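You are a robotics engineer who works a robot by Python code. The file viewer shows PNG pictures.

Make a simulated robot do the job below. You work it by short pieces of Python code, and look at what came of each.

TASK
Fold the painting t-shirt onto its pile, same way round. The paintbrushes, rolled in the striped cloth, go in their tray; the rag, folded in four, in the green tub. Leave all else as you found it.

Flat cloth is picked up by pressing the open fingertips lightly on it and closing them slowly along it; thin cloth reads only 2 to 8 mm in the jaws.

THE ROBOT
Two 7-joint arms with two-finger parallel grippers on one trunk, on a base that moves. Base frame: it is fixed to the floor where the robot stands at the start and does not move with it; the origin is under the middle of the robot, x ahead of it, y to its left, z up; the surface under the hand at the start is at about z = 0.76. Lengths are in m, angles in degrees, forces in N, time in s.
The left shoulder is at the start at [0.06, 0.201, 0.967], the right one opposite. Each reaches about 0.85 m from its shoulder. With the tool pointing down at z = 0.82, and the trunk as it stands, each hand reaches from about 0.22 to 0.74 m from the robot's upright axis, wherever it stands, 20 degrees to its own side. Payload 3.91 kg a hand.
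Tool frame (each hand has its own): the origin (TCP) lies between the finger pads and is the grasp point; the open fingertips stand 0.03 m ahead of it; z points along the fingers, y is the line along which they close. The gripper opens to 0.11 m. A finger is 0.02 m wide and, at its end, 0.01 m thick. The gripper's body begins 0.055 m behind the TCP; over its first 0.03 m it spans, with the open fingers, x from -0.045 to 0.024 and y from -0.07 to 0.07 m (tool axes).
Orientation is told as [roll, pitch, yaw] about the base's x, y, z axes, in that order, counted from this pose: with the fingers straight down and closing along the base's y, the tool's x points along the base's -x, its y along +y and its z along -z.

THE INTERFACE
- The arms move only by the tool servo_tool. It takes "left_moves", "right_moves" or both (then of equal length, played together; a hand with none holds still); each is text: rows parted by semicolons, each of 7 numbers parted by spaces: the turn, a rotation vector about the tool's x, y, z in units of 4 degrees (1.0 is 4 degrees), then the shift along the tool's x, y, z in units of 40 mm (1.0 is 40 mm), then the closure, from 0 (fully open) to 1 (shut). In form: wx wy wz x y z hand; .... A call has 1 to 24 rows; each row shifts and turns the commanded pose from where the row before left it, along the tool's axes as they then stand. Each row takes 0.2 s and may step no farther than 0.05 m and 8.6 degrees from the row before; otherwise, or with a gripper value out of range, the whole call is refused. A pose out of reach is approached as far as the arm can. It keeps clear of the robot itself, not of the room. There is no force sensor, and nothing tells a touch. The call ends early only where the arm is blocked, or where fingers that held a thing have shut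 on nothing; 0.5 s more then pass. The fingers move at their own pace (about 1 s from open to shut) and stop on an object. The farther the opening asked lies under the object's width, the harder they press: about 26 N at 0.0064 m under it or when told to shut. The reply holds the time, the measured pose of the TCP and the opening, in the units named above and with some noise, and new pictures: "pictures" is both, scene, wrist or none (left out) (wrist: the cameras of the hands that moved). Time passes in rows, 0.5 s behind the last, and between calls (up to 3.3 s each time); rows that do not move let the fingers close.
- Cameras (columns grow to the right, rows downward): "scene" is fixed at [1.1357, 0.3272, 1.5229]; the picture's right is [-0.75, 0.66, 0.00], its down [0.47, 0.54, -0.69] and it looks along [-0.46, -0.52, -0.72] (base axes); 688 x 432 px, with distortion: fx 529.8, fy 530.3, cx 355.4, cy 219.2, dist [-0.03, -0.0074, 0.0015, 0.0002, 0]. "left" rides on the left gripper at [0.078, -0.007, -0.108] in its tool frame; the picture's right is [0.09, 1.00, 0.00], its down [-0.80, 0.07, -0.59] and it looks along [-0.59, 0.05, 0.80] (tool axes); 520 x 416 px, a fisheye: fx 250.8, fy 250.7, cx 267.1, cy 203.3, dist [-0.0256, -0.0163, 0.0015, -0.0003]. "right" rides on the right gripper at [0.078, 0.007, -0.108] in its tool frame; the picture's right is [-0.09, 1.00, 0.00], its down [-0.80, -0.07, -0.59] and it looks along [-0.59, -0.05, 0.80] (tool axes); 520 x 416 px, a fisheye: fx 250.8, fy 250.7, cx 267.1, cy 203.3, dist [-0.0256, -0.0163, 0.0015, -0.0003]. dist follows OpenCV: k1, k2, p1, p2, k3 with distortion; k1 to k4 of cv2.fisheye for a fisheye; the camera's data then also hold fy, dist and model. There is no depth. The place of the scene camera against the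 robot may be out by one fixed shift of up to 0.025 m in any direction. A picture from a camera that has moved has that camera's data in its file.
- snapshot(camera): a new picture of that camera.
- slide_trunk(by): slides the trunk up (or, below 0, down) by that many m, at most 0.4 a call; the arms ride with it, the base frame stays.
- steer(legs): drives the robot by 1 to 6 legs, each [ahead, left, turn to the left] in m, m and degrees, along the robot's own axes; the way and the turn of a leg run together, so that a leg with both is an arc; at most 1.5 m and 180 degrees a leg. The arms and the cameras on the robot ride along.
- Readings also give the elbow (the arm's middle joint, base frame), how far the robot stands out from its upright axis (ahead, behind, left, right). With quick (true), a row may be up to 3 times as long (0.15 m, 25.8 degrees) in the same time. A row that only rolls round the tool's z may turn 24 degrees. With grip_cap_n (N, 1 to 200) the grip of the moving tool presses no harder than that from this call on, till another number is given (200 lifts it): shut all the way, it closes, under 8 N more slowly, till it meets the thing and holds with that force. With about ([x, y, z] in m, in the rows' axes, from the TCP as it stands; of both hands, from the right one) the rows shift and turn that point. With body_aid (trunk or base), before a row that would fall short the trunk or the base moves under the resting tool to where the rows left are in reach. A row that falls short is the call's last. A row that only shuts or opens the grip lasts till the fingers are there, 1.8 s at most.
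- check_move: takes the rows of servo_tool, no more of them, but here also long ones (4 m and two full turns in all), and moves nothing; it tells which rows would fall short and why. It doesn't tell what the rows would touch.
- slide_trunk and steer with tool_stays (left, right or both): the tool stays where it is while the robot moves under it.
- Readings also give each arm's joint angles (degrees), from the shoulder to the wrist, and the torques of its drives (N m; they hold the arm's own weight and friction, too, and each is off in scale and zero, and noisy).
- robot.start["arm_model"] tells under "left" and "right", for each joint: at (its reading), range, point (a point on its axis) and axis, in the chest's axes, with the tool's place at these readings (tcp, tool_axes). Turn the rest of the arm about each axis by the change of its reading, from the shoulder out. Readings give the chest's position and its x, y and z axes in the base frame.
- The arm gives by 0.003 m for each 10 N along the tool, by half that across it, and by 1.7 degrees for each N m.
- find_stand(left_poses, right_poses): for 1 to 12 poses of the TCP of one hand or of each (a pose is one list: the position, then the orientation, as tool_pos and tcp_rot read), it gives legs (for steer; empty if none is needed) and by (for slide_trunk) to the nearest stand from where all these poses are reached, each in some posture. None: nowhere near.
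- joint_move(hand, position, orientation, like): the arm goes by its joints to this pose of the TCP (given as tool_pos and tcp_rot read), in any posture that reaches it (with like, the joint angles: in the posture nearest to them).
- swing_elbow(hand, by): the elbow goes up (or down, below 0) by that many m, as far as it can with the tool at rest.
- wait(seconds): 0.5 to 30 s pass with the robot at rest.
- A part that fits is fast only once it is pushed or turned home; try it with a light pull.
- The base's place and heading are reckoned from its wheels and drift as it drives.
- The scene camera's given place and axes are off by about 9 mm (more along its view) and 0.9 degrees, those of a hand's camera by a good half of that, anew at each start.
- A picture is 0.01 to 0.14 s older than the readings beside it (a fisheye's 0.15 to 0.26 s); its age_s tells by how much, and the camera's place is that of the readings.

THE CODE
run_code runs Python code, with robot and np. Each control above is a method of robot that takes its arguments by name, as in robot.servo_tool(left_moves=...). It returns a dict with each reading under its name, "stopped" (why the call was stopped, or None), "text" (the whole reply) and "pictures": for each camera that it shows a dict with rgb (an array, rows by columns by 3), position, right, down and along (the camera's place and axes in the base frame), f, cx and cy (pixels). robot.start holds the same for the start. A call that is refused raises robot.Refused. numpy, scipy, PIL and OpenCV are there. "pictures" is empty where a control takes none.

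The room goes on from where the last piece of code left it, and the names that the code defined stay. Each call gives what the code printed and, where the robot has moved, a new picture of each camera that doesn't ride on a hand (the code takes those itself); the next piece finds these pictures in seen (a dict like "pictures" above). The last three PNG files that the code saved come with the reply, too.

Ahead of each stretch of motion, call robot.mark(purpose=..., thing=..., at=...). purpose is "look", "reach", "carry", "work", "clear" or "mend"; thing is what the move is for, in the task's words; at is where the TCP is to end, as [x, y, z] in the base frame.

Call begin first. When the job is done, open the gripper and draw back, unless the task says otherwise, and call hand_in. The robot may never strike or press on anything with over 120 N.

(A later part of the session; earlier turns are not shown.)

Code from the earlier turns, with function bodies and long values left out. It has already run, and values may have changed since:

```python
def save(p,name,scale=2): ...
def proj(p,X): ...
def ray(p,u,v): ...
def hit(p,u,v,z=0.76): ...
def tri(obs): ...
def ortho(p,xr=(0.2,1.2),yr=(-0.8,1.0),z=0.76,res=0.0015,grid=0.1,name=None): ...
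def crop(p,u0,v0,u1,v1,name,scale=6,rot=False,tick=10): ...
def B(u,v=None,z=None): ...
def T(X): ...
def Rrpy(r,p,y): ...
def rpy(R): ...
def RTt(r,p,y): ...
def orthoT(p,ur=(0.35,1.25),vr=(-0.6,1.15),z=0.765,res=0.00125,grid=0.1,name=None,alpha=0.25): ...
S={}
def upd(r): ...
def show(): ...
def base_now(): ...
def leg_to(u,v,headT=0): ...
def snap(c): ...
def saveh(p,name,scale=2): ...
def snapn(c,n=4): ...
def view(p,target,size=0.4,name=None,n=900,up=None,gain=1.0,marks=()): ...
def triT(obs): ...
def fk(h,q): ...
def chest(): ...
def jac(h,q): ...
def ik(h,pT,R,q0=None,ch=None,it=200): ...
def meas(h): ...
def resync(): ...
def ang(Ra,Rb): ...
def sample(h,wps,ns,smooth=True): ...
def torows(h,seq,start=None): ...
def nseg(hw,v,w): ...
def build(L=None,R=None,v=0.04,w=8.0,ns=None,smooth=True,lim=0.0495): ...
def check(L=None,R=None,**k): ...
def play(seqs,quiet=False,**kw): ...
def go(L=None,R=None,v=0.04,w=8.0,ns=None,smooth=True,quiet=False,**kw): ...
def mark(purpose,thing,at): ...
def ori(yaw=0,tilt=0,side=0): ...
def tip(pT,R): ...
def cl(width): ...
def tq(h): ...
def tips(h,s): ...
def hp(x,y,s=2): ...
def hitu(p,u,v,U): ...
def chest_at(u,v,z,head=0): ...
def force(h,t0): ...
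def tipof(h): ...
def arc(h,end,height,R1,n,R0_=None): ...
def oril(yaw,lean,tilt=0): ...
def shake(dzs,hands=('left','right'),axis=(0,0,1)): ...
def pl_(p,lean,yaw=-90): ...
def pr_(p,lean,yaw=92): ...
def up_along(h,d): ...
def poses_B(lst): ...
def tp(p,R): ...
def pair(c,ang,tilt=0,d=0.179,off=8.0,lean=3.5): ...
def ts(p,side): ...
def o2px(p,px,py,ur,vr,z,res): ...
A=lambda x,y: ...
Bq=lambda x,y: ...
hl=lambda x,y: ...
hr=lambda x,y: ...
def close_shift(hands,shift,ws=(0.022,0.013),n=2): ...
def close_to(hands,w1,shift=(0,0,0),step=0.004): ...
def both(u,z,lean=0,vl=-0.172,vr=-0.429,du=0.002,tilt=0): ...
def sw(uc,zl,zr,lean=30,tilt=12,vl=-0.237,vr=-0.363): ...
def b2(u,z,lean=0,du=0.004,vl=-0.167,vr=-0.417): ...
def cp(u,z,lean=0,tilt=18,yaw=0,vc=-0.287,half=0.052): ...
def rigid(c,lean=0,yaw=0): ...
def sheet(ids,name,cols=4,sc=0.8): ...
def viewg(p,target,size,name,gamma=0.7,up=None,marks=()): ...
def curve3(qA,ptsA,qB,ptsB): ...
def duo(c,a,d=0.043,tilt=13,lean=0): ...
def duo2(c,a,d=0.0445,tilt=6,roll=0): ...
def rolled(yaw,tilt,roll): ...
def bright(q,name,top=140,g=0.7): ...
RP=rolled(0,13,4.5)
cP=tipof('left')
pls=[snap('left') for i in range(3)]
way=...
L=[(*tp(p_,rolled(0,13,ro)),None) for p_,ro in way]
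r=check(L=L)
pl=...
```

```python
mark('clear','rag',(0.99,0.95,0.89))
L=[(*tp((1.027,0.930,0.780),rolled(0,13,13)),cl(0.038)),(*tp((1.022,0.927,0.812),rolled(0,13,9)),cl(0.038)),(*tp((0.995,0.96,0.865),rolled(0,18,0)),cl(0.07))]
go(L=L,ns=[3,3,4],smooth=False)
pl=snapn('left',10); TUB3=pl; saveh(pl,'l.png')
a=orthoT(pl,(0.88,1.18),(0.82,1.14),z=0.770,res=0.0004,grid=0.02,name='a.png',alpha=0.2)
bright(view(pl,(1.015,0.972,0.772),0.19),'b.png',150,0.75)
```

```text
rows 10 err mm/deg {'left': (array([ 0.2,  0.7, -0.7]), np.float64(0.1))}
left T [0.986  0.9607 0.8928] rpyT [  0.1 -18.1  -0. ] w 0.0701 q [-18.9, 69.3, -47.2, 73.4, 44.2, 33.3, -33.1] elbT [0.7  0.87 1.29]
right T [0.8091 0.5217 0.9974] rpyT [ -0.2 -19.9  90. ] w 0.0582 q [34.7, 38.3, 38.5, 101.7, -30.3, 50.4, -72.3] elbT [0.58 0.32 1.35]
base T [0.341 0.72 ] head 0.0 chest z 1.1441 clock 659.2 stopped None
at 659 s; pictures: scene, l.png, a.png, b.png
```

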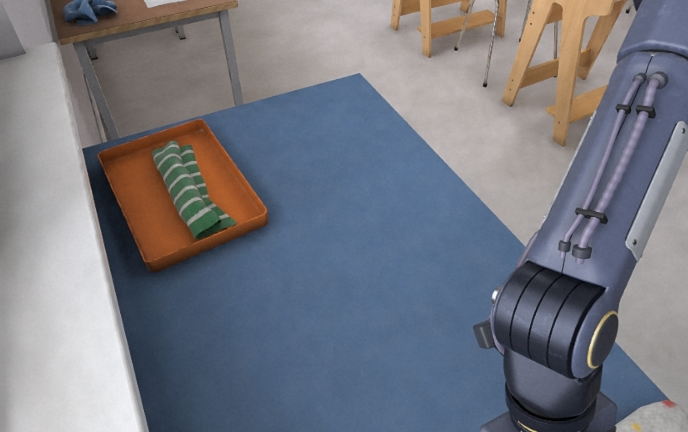

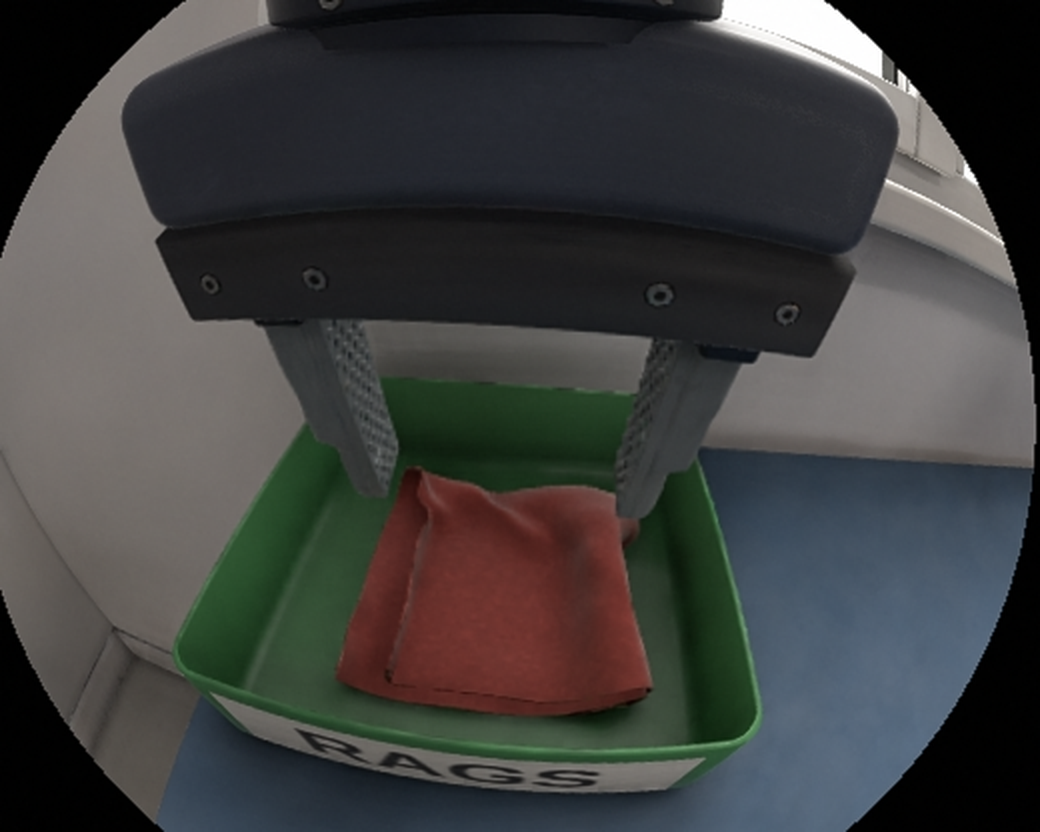

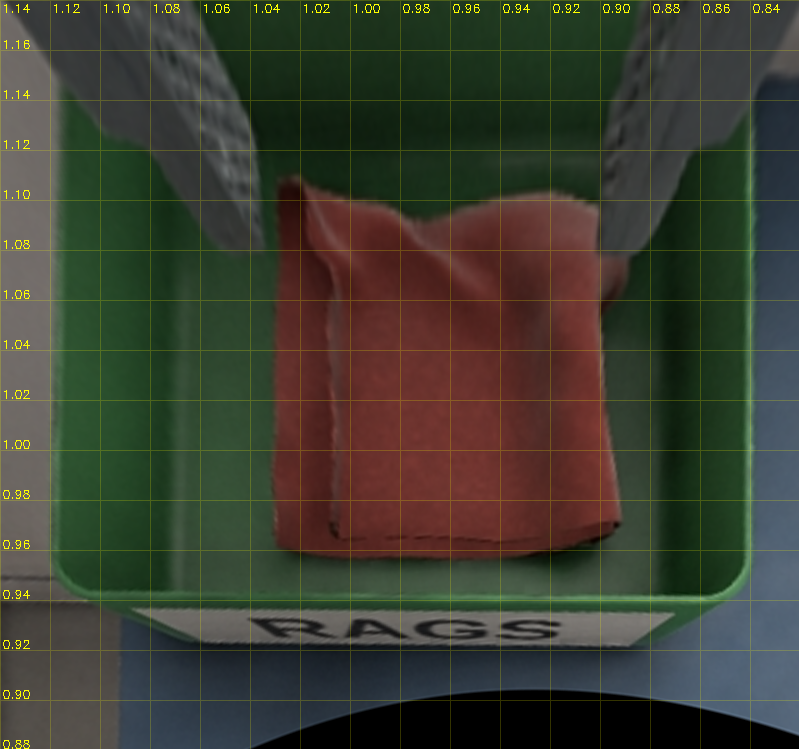

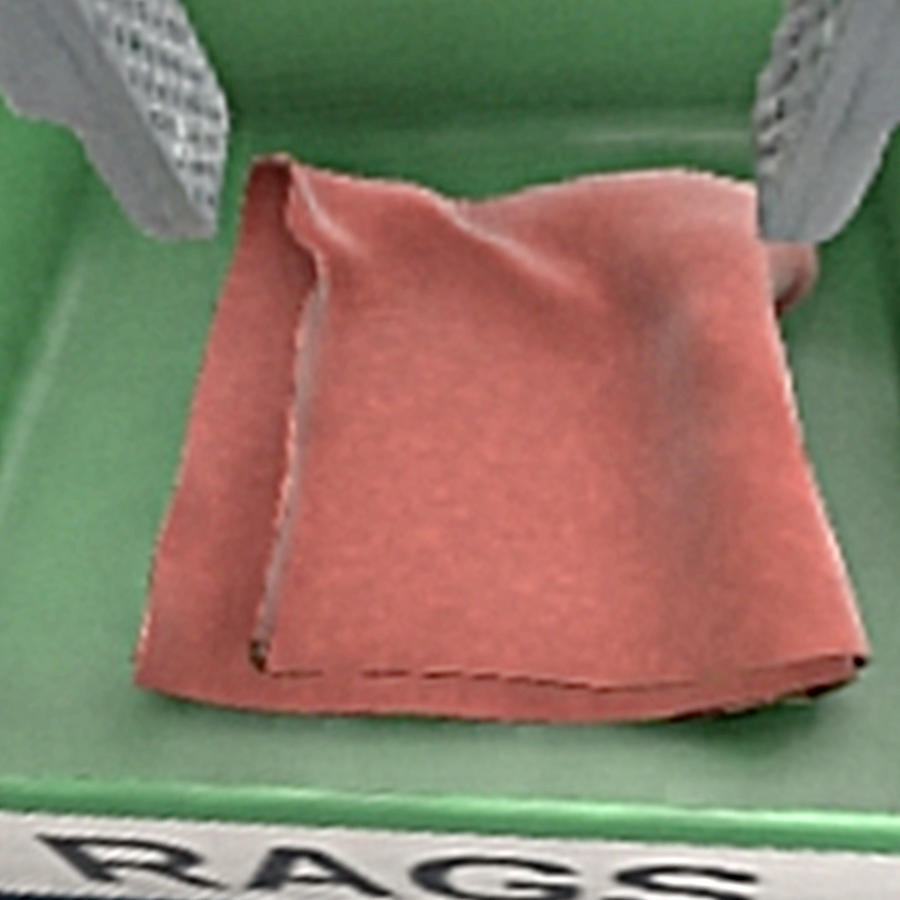

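```python
RS=rolled(0,10,0)
mark('work','rag',tip((0.993,1.026,0.772),RS))
L=[(*tp((0.993,0.965,0.81),RS),cl(0.03)),(*tp((0.993,0.978,0.775),RS),cl(0.016)),(*tp((0.993,1.005,0.7725),RS),cl(0.016)),(*tp((0.993,1.026,0.7722),RS),cl(0.016))]
go(L=L,ns=[4,3,3,3])
mark('clear','rag',(0.97,0.985,0.90))
go(L=[(*tp((0.99,1.02,0.81),RS),cl(0.016)),(*tp((0.985,0.985,0.875),rolled(0,18,0)),cl(0.07))],ns=[3,4])
pl=snapn('left',10); TUB4=pl; saveh(pl,'l.png')
a=orthoT(pl,(0.88,1.18),(0.82,1.14),z=0.770,res=0.0004,grid=0.02,name='a.png',alpha=0.2)
bright(view(pl,(1.015,0.972,0.772),0.19),'b.png',150,0.75)
```

```text
rows 13 err mm/deg {'left': (array([ 0.4,  1.9, -0.7]), np.float64(0.1))}
left T [0.9882 1.0279 0.801 ] rpyT [  0.1 -10.   -0.1] w 0.0163 q [-4.5, 81.3, -47.1, 55.7, 41.8, 42.0, -32.4] elbT [0.74 0.92 1.2 ]
right T [0.8092 0.5219 0.9975] rpyT [ -0.2 -19.8  90. ] w 0.0582 q [34.7, 38.2, 38.5, 101.8, -30.3, 50.4, -72.3] elbT [0.58 0.32 1.35]
base T [0.341 0.72 ] head 0.0 chest z 1.1442 clock 662.1 stopped None
rows 7 err mm/deg {'left': (array([ 0.5,  1.3, -0.8]), np.float64(0.2))}
left T [0.9762 0.9863 0.9027] rpyT [  0.2 -18.   -0.1] w 0.0696 q [-17.2, 66.2, -47.0, 75.6, 43.7, 33.3, -36.4] elbT [0.7  0.88 1.3 ]
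right T [0.8093 0.5218 0.9974] rpyT [ -0.2 -19.8  90. ] w 0.0582 q [34.7, 38.3, 38.5, 101.7, -30.3, 50.4, -72.3] elbT [0.58 0.32 1.35]
base T [0.341 0.72 ] head 0.0 chest z 1.1442 clock 664.1 stopped None
at 664 s; pictures: scene, l.png, a.png, b.png
```

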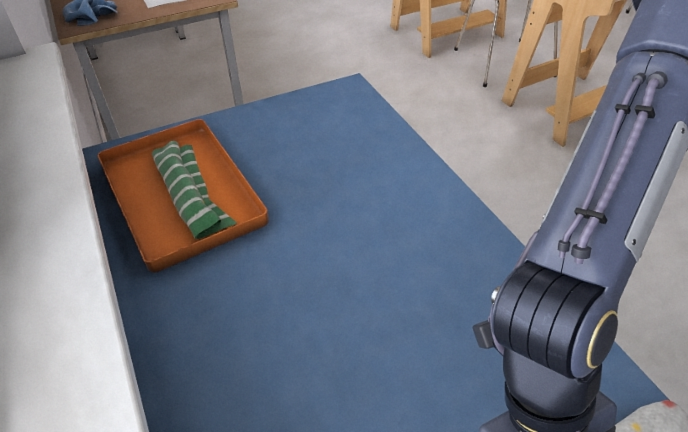

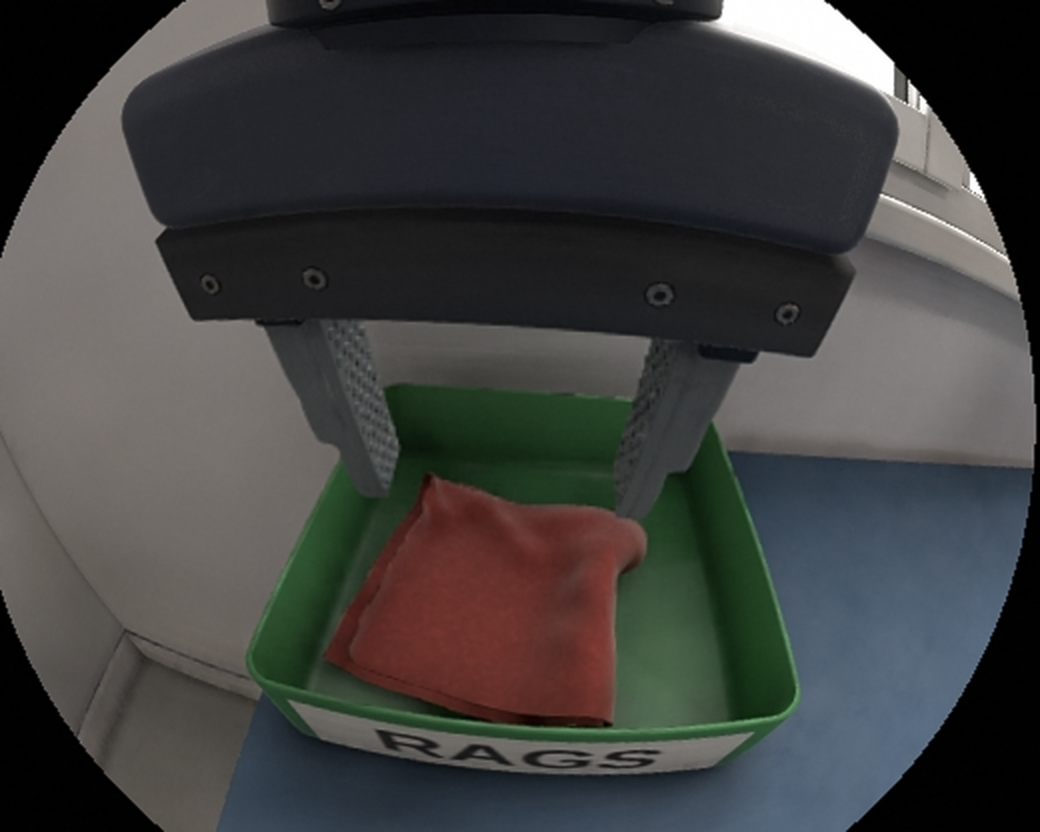

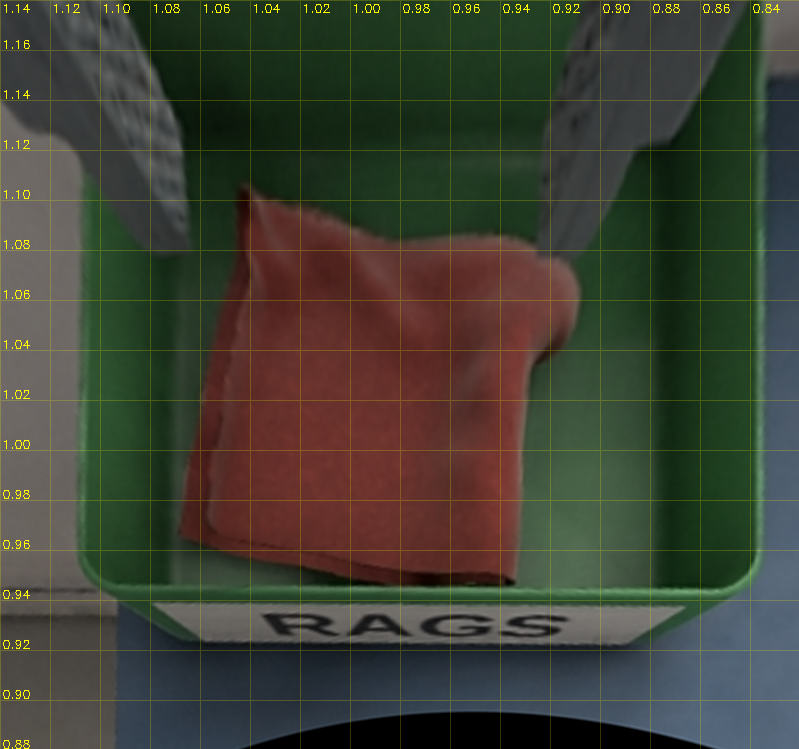

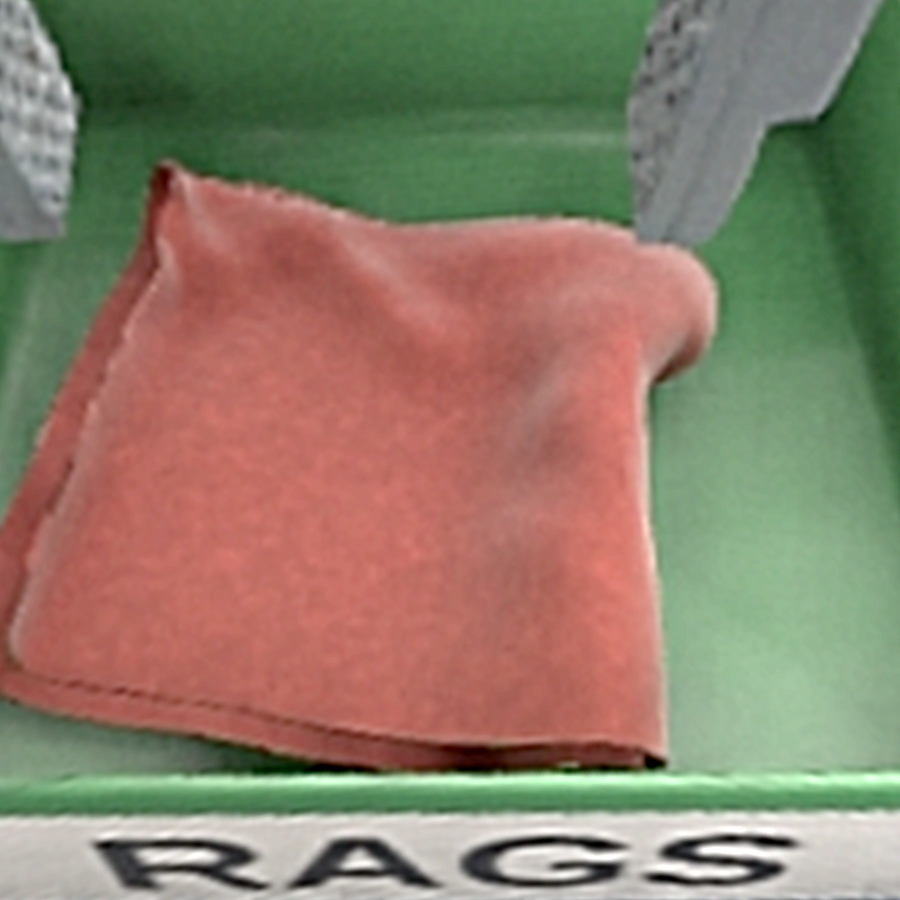

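```python
mark('clear','rag',(0.90,0.93,1.0))
go(L=[(*tp((0.925,0.90,0.975),ori(0,18)),0.0)],R=[(None,None,0.0)],ns=[5])
pl=snapn('left',14); TUB5=pl; saveh(pl,'l.png')
qa=view(TUB4,(0.96,1.01,0.77),0.15); bright(qa,'a.png',140,0.6)
qb=view(TUB5,(0.96,1.01,0.77),0.15); bright(qb,'b.png',140,0.6)
```

```text
rows 5 err mm/deg {'left': (array([ 1.1,  1. , -0.6]), np.float64(0.0)), 'right': (array([-0.1,  1.4,  0.1]), np.float64(0.1))}
left T [0.9168 0.901  1.0029] rpyT [  0. -18.   0.] w 0.1098 q [-40.2, 55.3, -56.5, 91.9, 39.3, 36.5, -26.1] elbT [0.61 0.82 1.39]
right T [0.8092 0.5232 0.9975] rpyT [ -0.1 -19.8  90. ] w 0.1096 q [34.4, 38.3, 38.5, 101.6, -30.3, 50.5, -72.1] elbT [0.58 0.32 1.35]
base T [0.341 0.72 ] head 0.0 chest z 1.1435 clock 666.1 stopped None
at 666 s; pictures: scene, l.png, a.png, b.png
```

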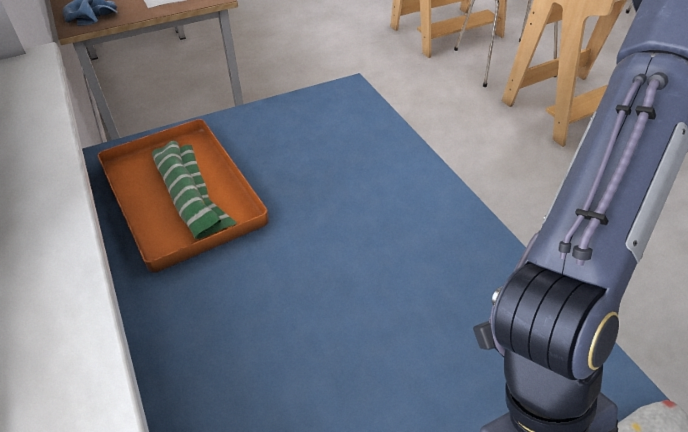

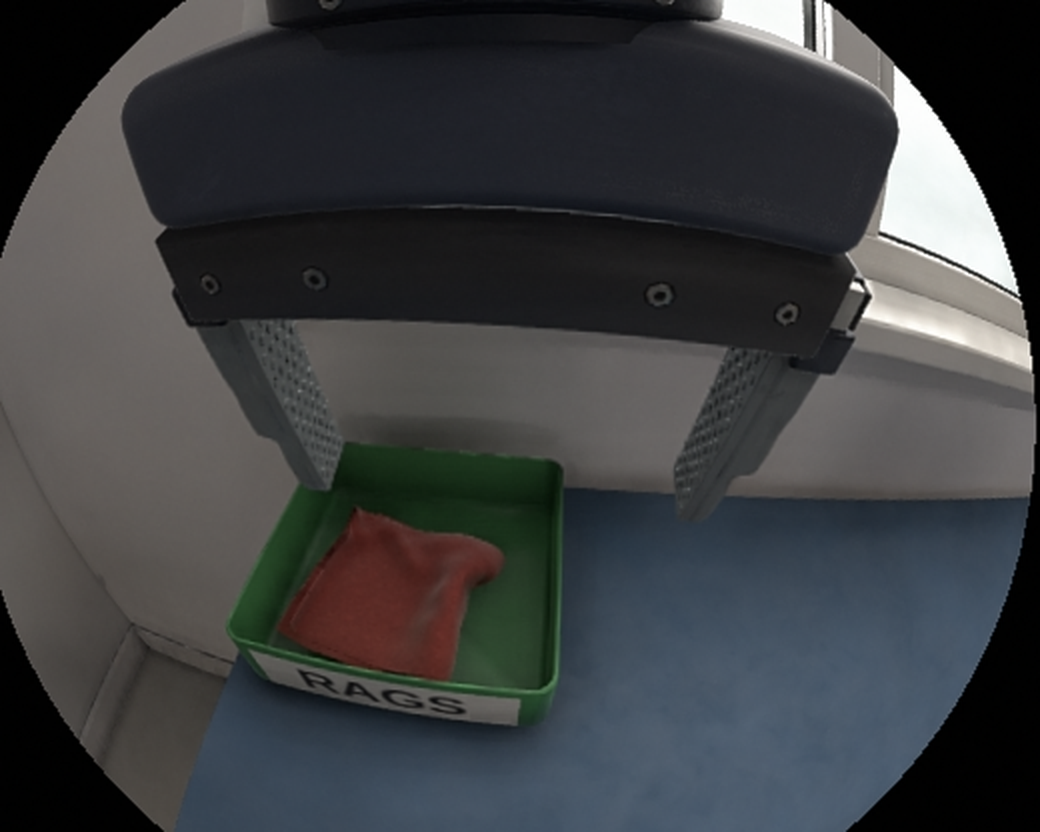

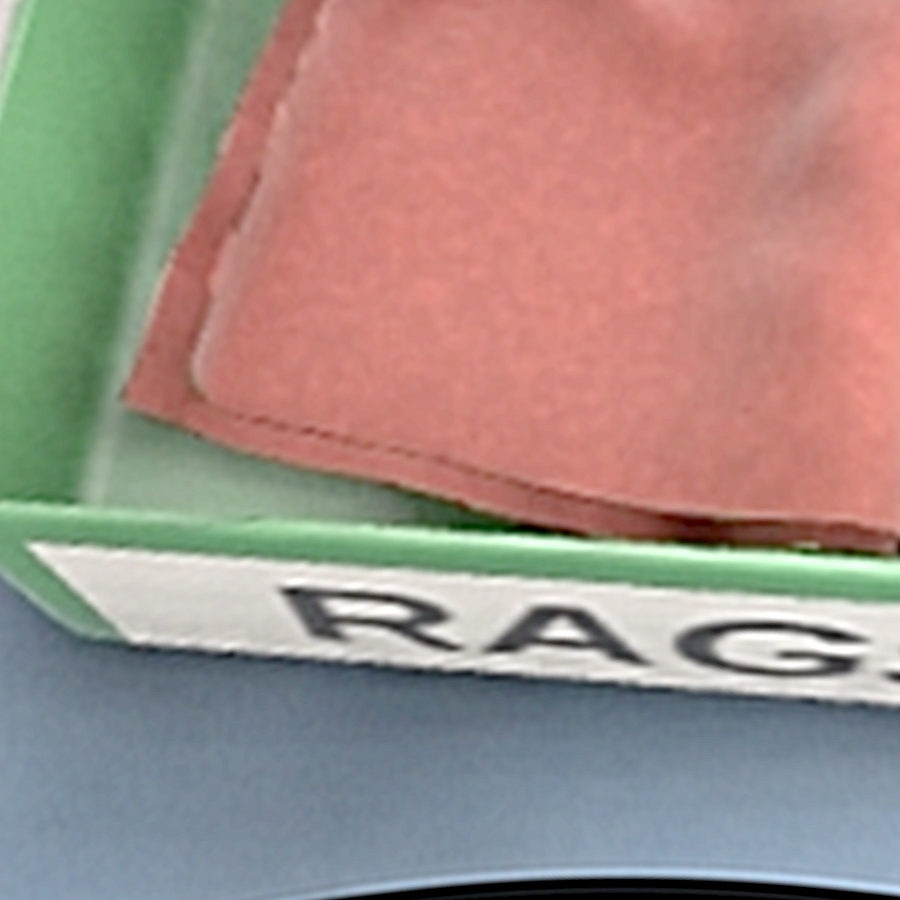

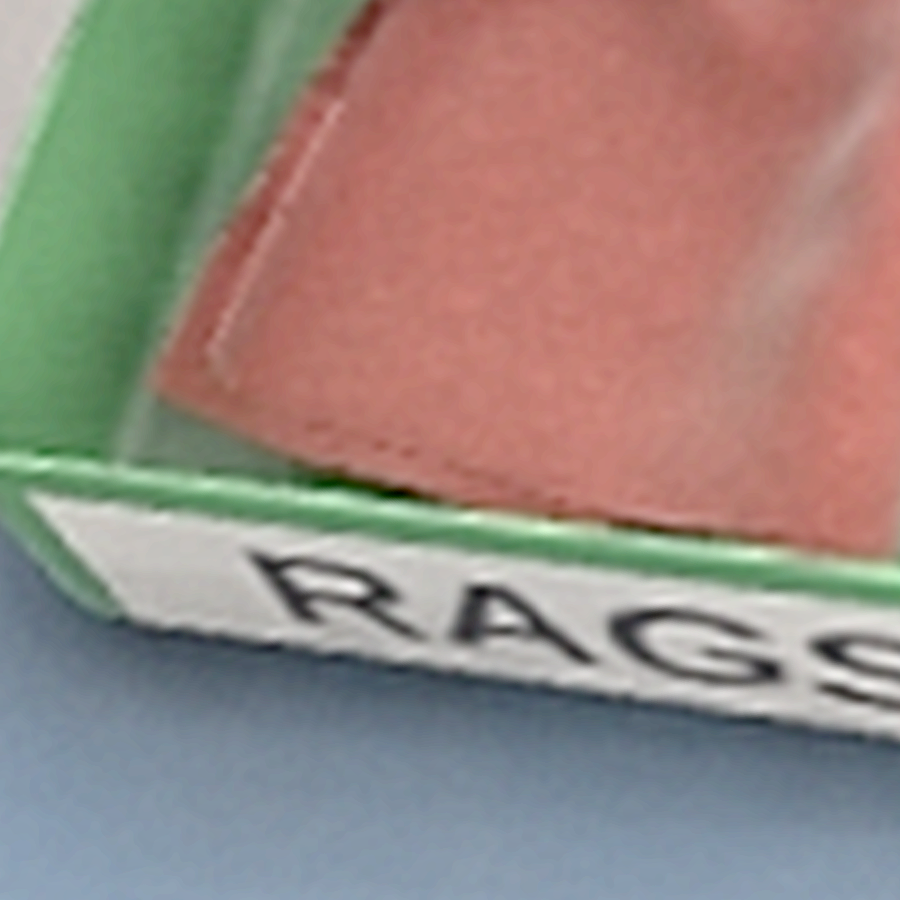

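```python
print('Y',triT([(qa,124,402),(qb,153,388)]),'W',triT([(qa,194,365),(qb,210,352)]))
for o in curve3(qa,[(200,435),(270,461),(340,474),(410,490),(480,508),(540,524)],qb,[(153,388),(200,413),(260,440),(320,467),(380,485),(440,500),(500,513)]): print(o)
qc=view(TUB4,(1.02,0.98,0.775),0.22); qd=view(TUB5,(1.02,0.98,0.775),0.22)
bright(qc,'a.png',150,0.75); bright(qd,'b.png',150,0.75)
pr=snapn('right',6); orthoT(pr,(0.44,0.84),(0.44,0.92),z=0.83,res=0.0005,grid=0.05,name='c.png',alpha=0.15)
```

```text
Y (array([0.969 , 1.0707, 0.7631]), array([0.0001, 0.0001])) W (array([0.9681, 1.0526, 0.7809]), array([0., 0.]))
(array([0.9519, 1.0462, 0.7898]), array([0.0001, 0.0001]))
(array([0.9217, 1.0158, 0.8545]), array([0.0001, 0.0001]))
(array([0.9731, 1.0386, 0.7241]), array([0., 0.]))
(array([0.9621, 1.0202, 0.7452]), array([0., 0.]))
(array([0.9479, 1.0034, 0.7754]), array([0., 0.]))
(array([0.9376, 0.9921, 0.7976]), array([0., 0.]))
at 666 s; pictures: a.png, b.png, c.png
```

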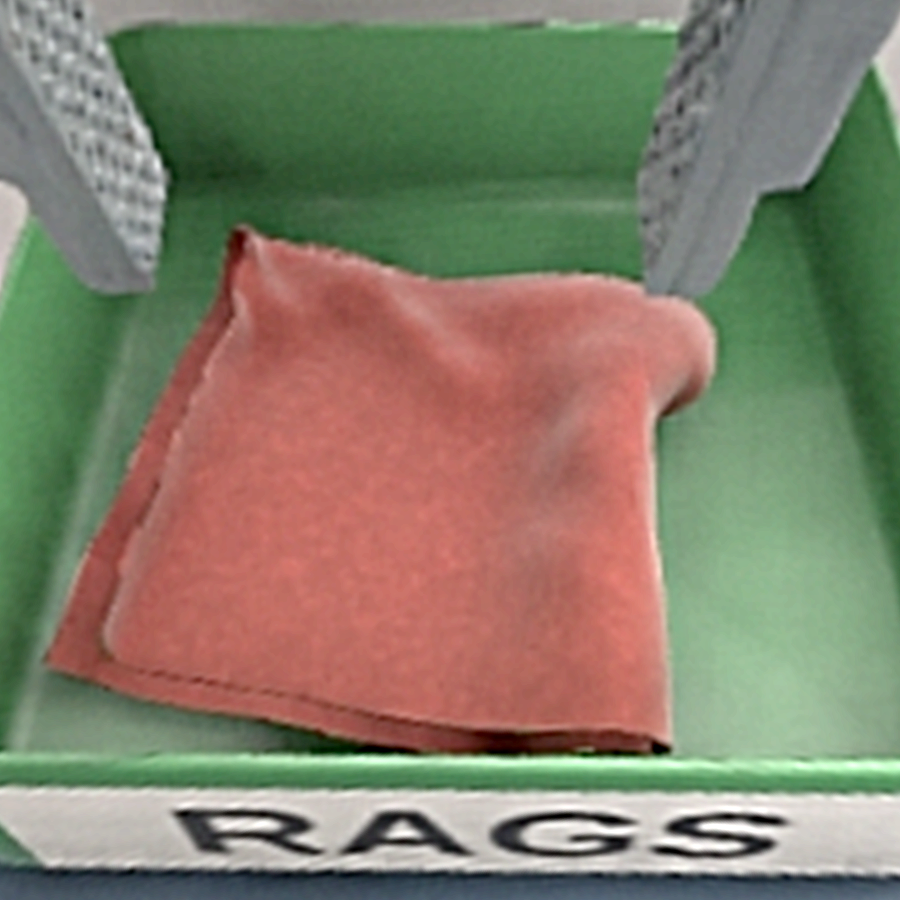

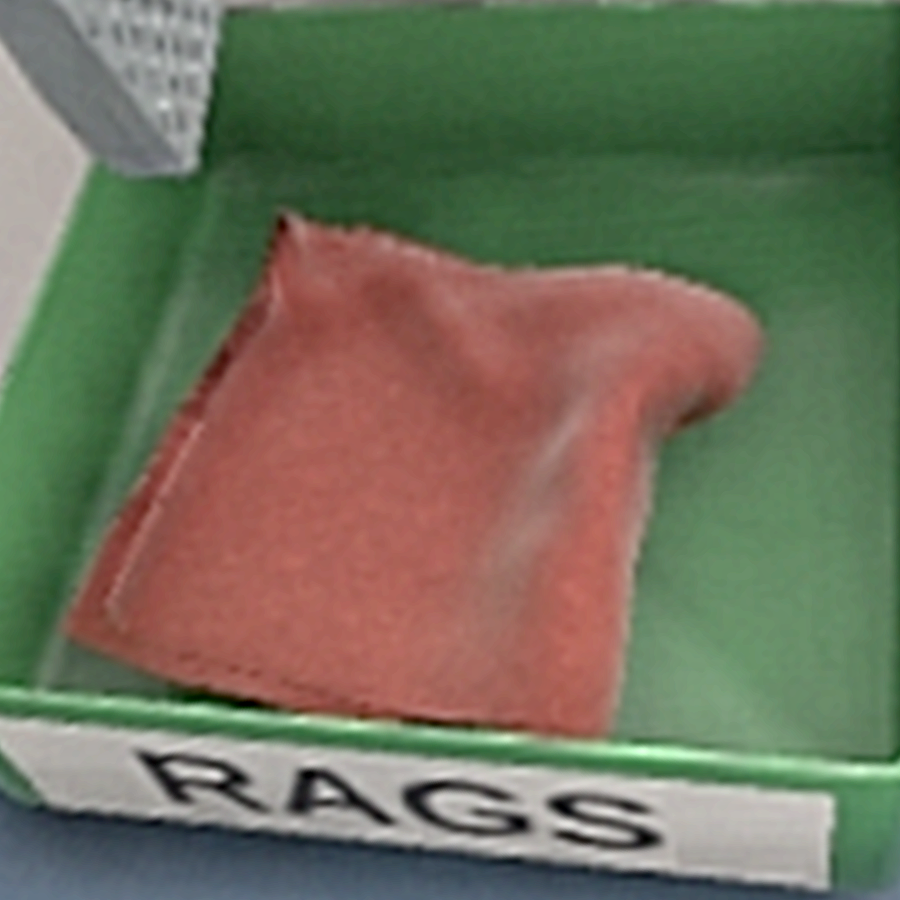

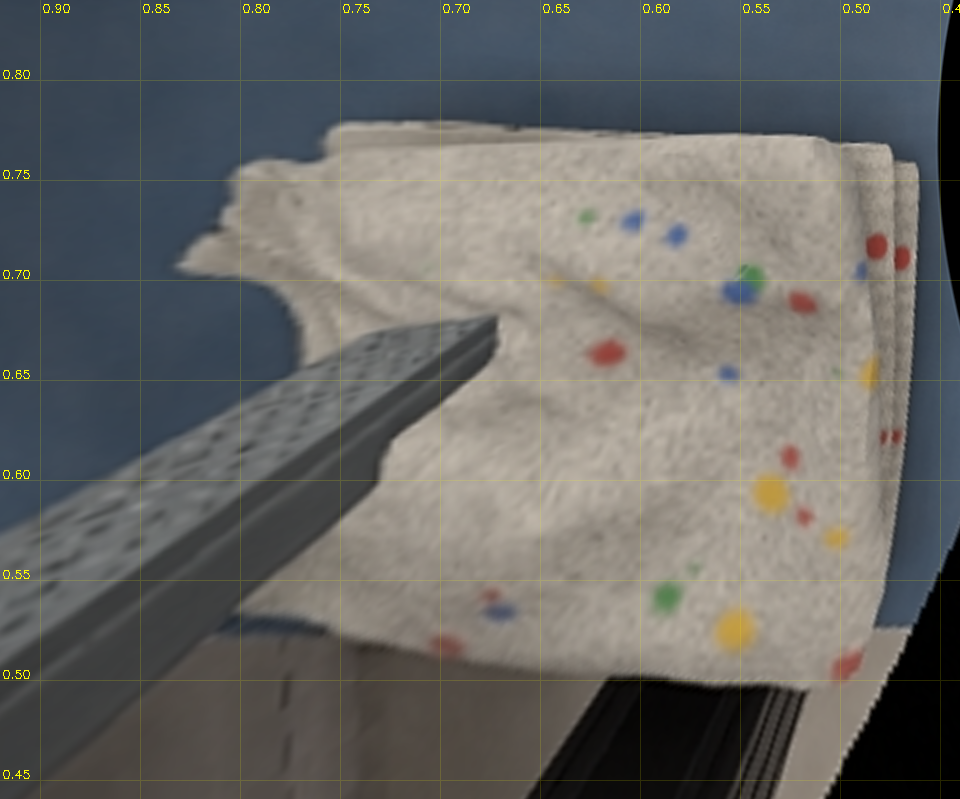

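```python
print('bulge tip',triT([(qc,716,345),(qd,764,342)]))
print('notch',triT([(qc,657,415),(qd,665,432)]))
print('far-left',triT([(qc,243,228),(qd,287,213)]))
print('far dip',triT([(qc,440,279),(qd,510,270)]))
print('far top',triT([(qc,560,273),(qd,620,266)]))
print('near fold',triT([(qc,668,740),(qd,610,730)]))
qe=view(TUB3,(1.02,0.98,0.775),0.22)
bright(view(TUB5,(1.06,0.93,0.78),0.1),'a.png',150,0.7); bright(view(TUB4,(1.06,0.93,0.78),0.1),'b.png',150,0.7)
pr=snapn('right',8); bright(view(pr,(1.03,0.95,0.79),0.26,up=(0,0,1)),'c.png',150,0.7)
```

```text
bulge tip (array([1.0633, 0.9068, 0.7655]), array([0.0004, 0.0004]))
notch (array([1.0284, 0.9285, 0.7762]), array([0.0012, 0.0012]))
far-left (array([1.0963, 1.0391, 0.7775]), array([0.0003, 0.0003]))
far dip (array([1.1088, 0.9828, 0.743 ]), array([0.0019, 0.0019]))
far top (array([1.0938, 0.9473, 0.7612]), array([0.001, 0.001]))
near fold (array([0.9503, 0.9341, 0.7702]), array([0.0013, 0.0013]))
at 666 s; pictures: a.png, b.png, c.png
```

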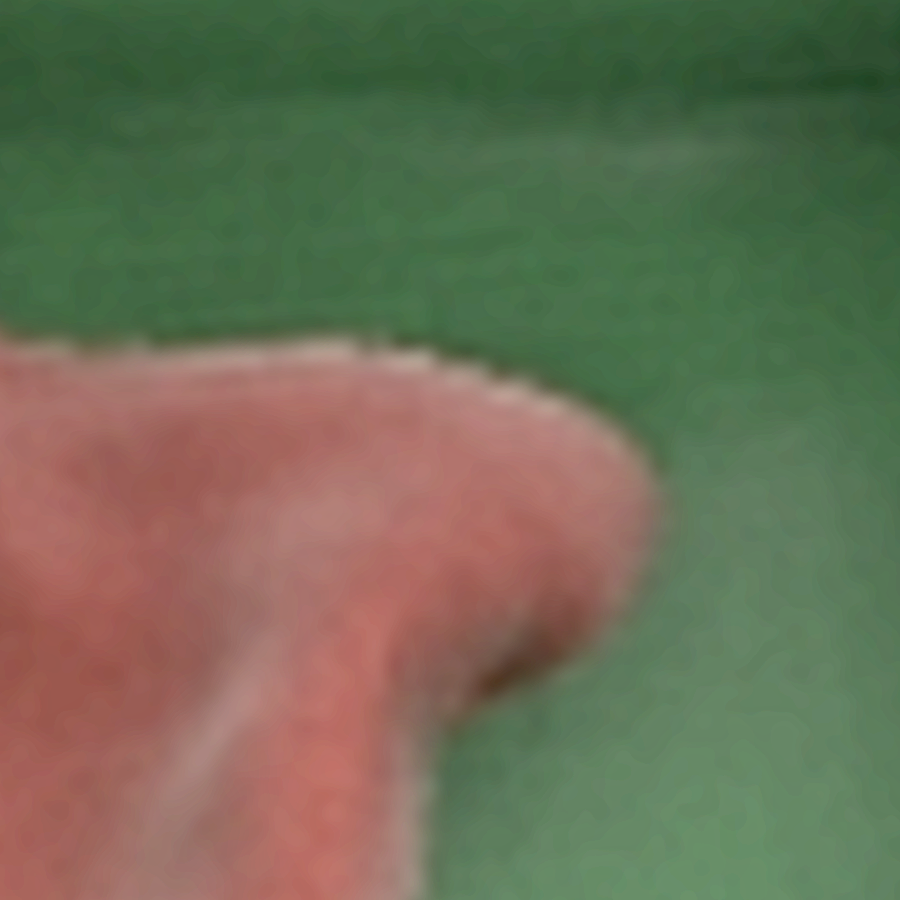

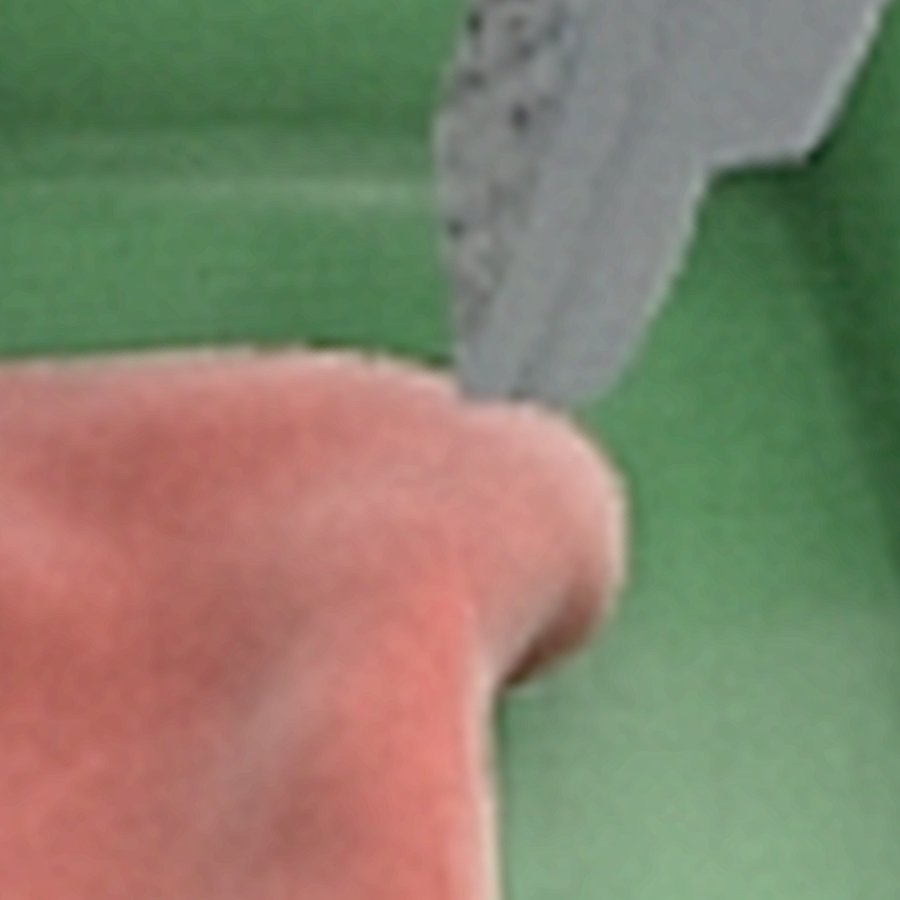

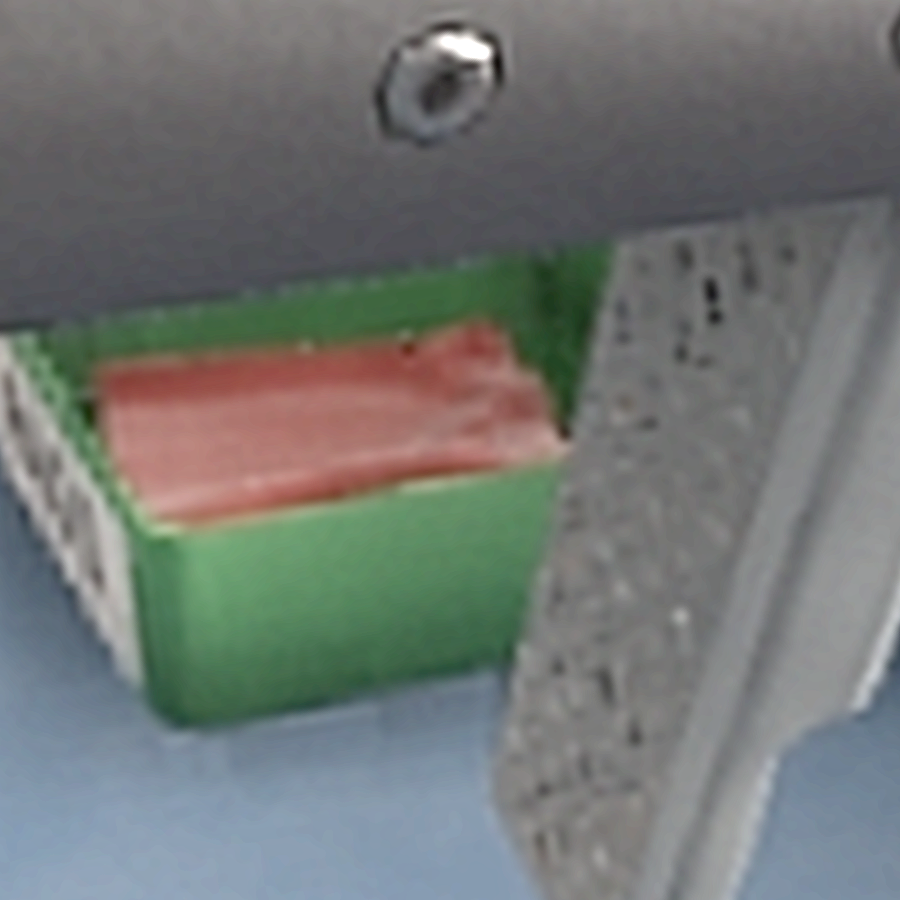

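```python
ps=snapn('scene',6); view(ps,(0.965,-0.28,0.78),0.38,'s.png',gain=1.15)
a=orthoT(TUB5,(0.88,1.18),(0.82,1.14),z=0.821,res=0.0004,grid=0.02,name='a.png',alpha=0.2)
show()
```

```text
left T [0.9168 0.901  1.0029] rpyT [  0. -18.   0.] w 0.1098 q [-40.2, 55.3, -56.5, 91.9, 39.3, 36.5, -26.1] elbT [0.61 0.82 1.39]
right T [0.8092 0.5232 0.9975] rpyT [ -0.1 -19.8  90. ] w 0.1096 q [34.4, 38.3, 38.5, 101.6, -30.3, 50.5, -72.1] elbT [0.58 0.32 1.35]
base T [0.341 0.72 ] head 0.0 chest z 1.1435 clock 666.1 stopped None
at 666 s; pictures: s.png, a.png
```

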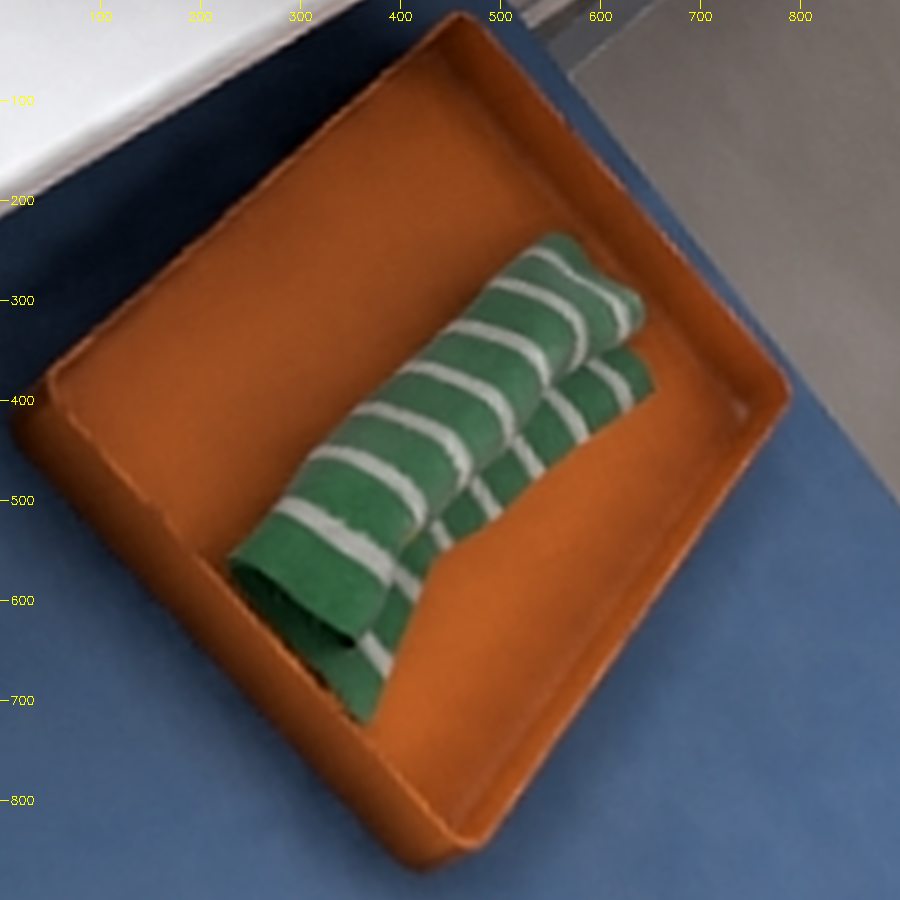

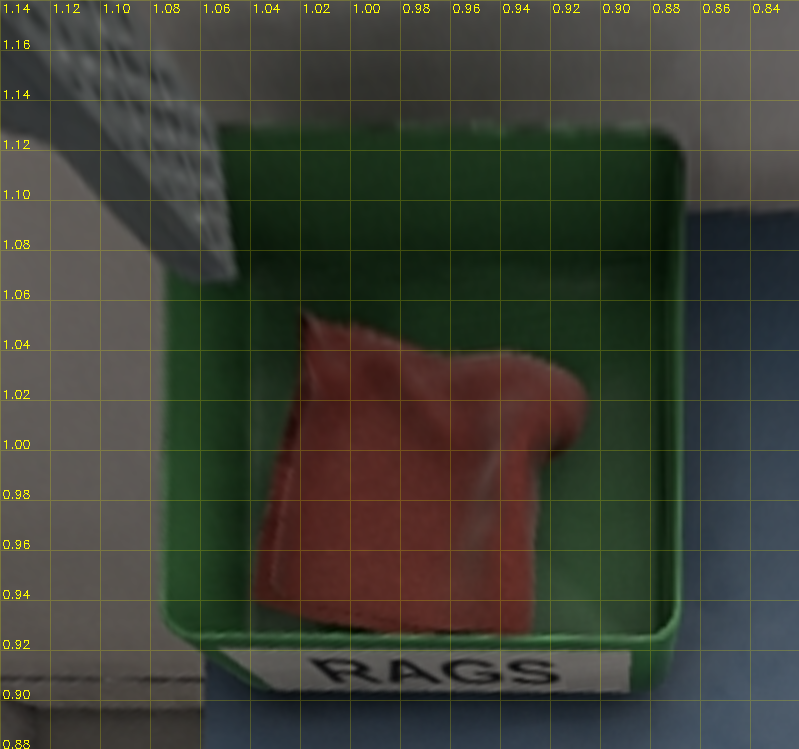

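Request:
hand_in()

```text
Handed in.
```

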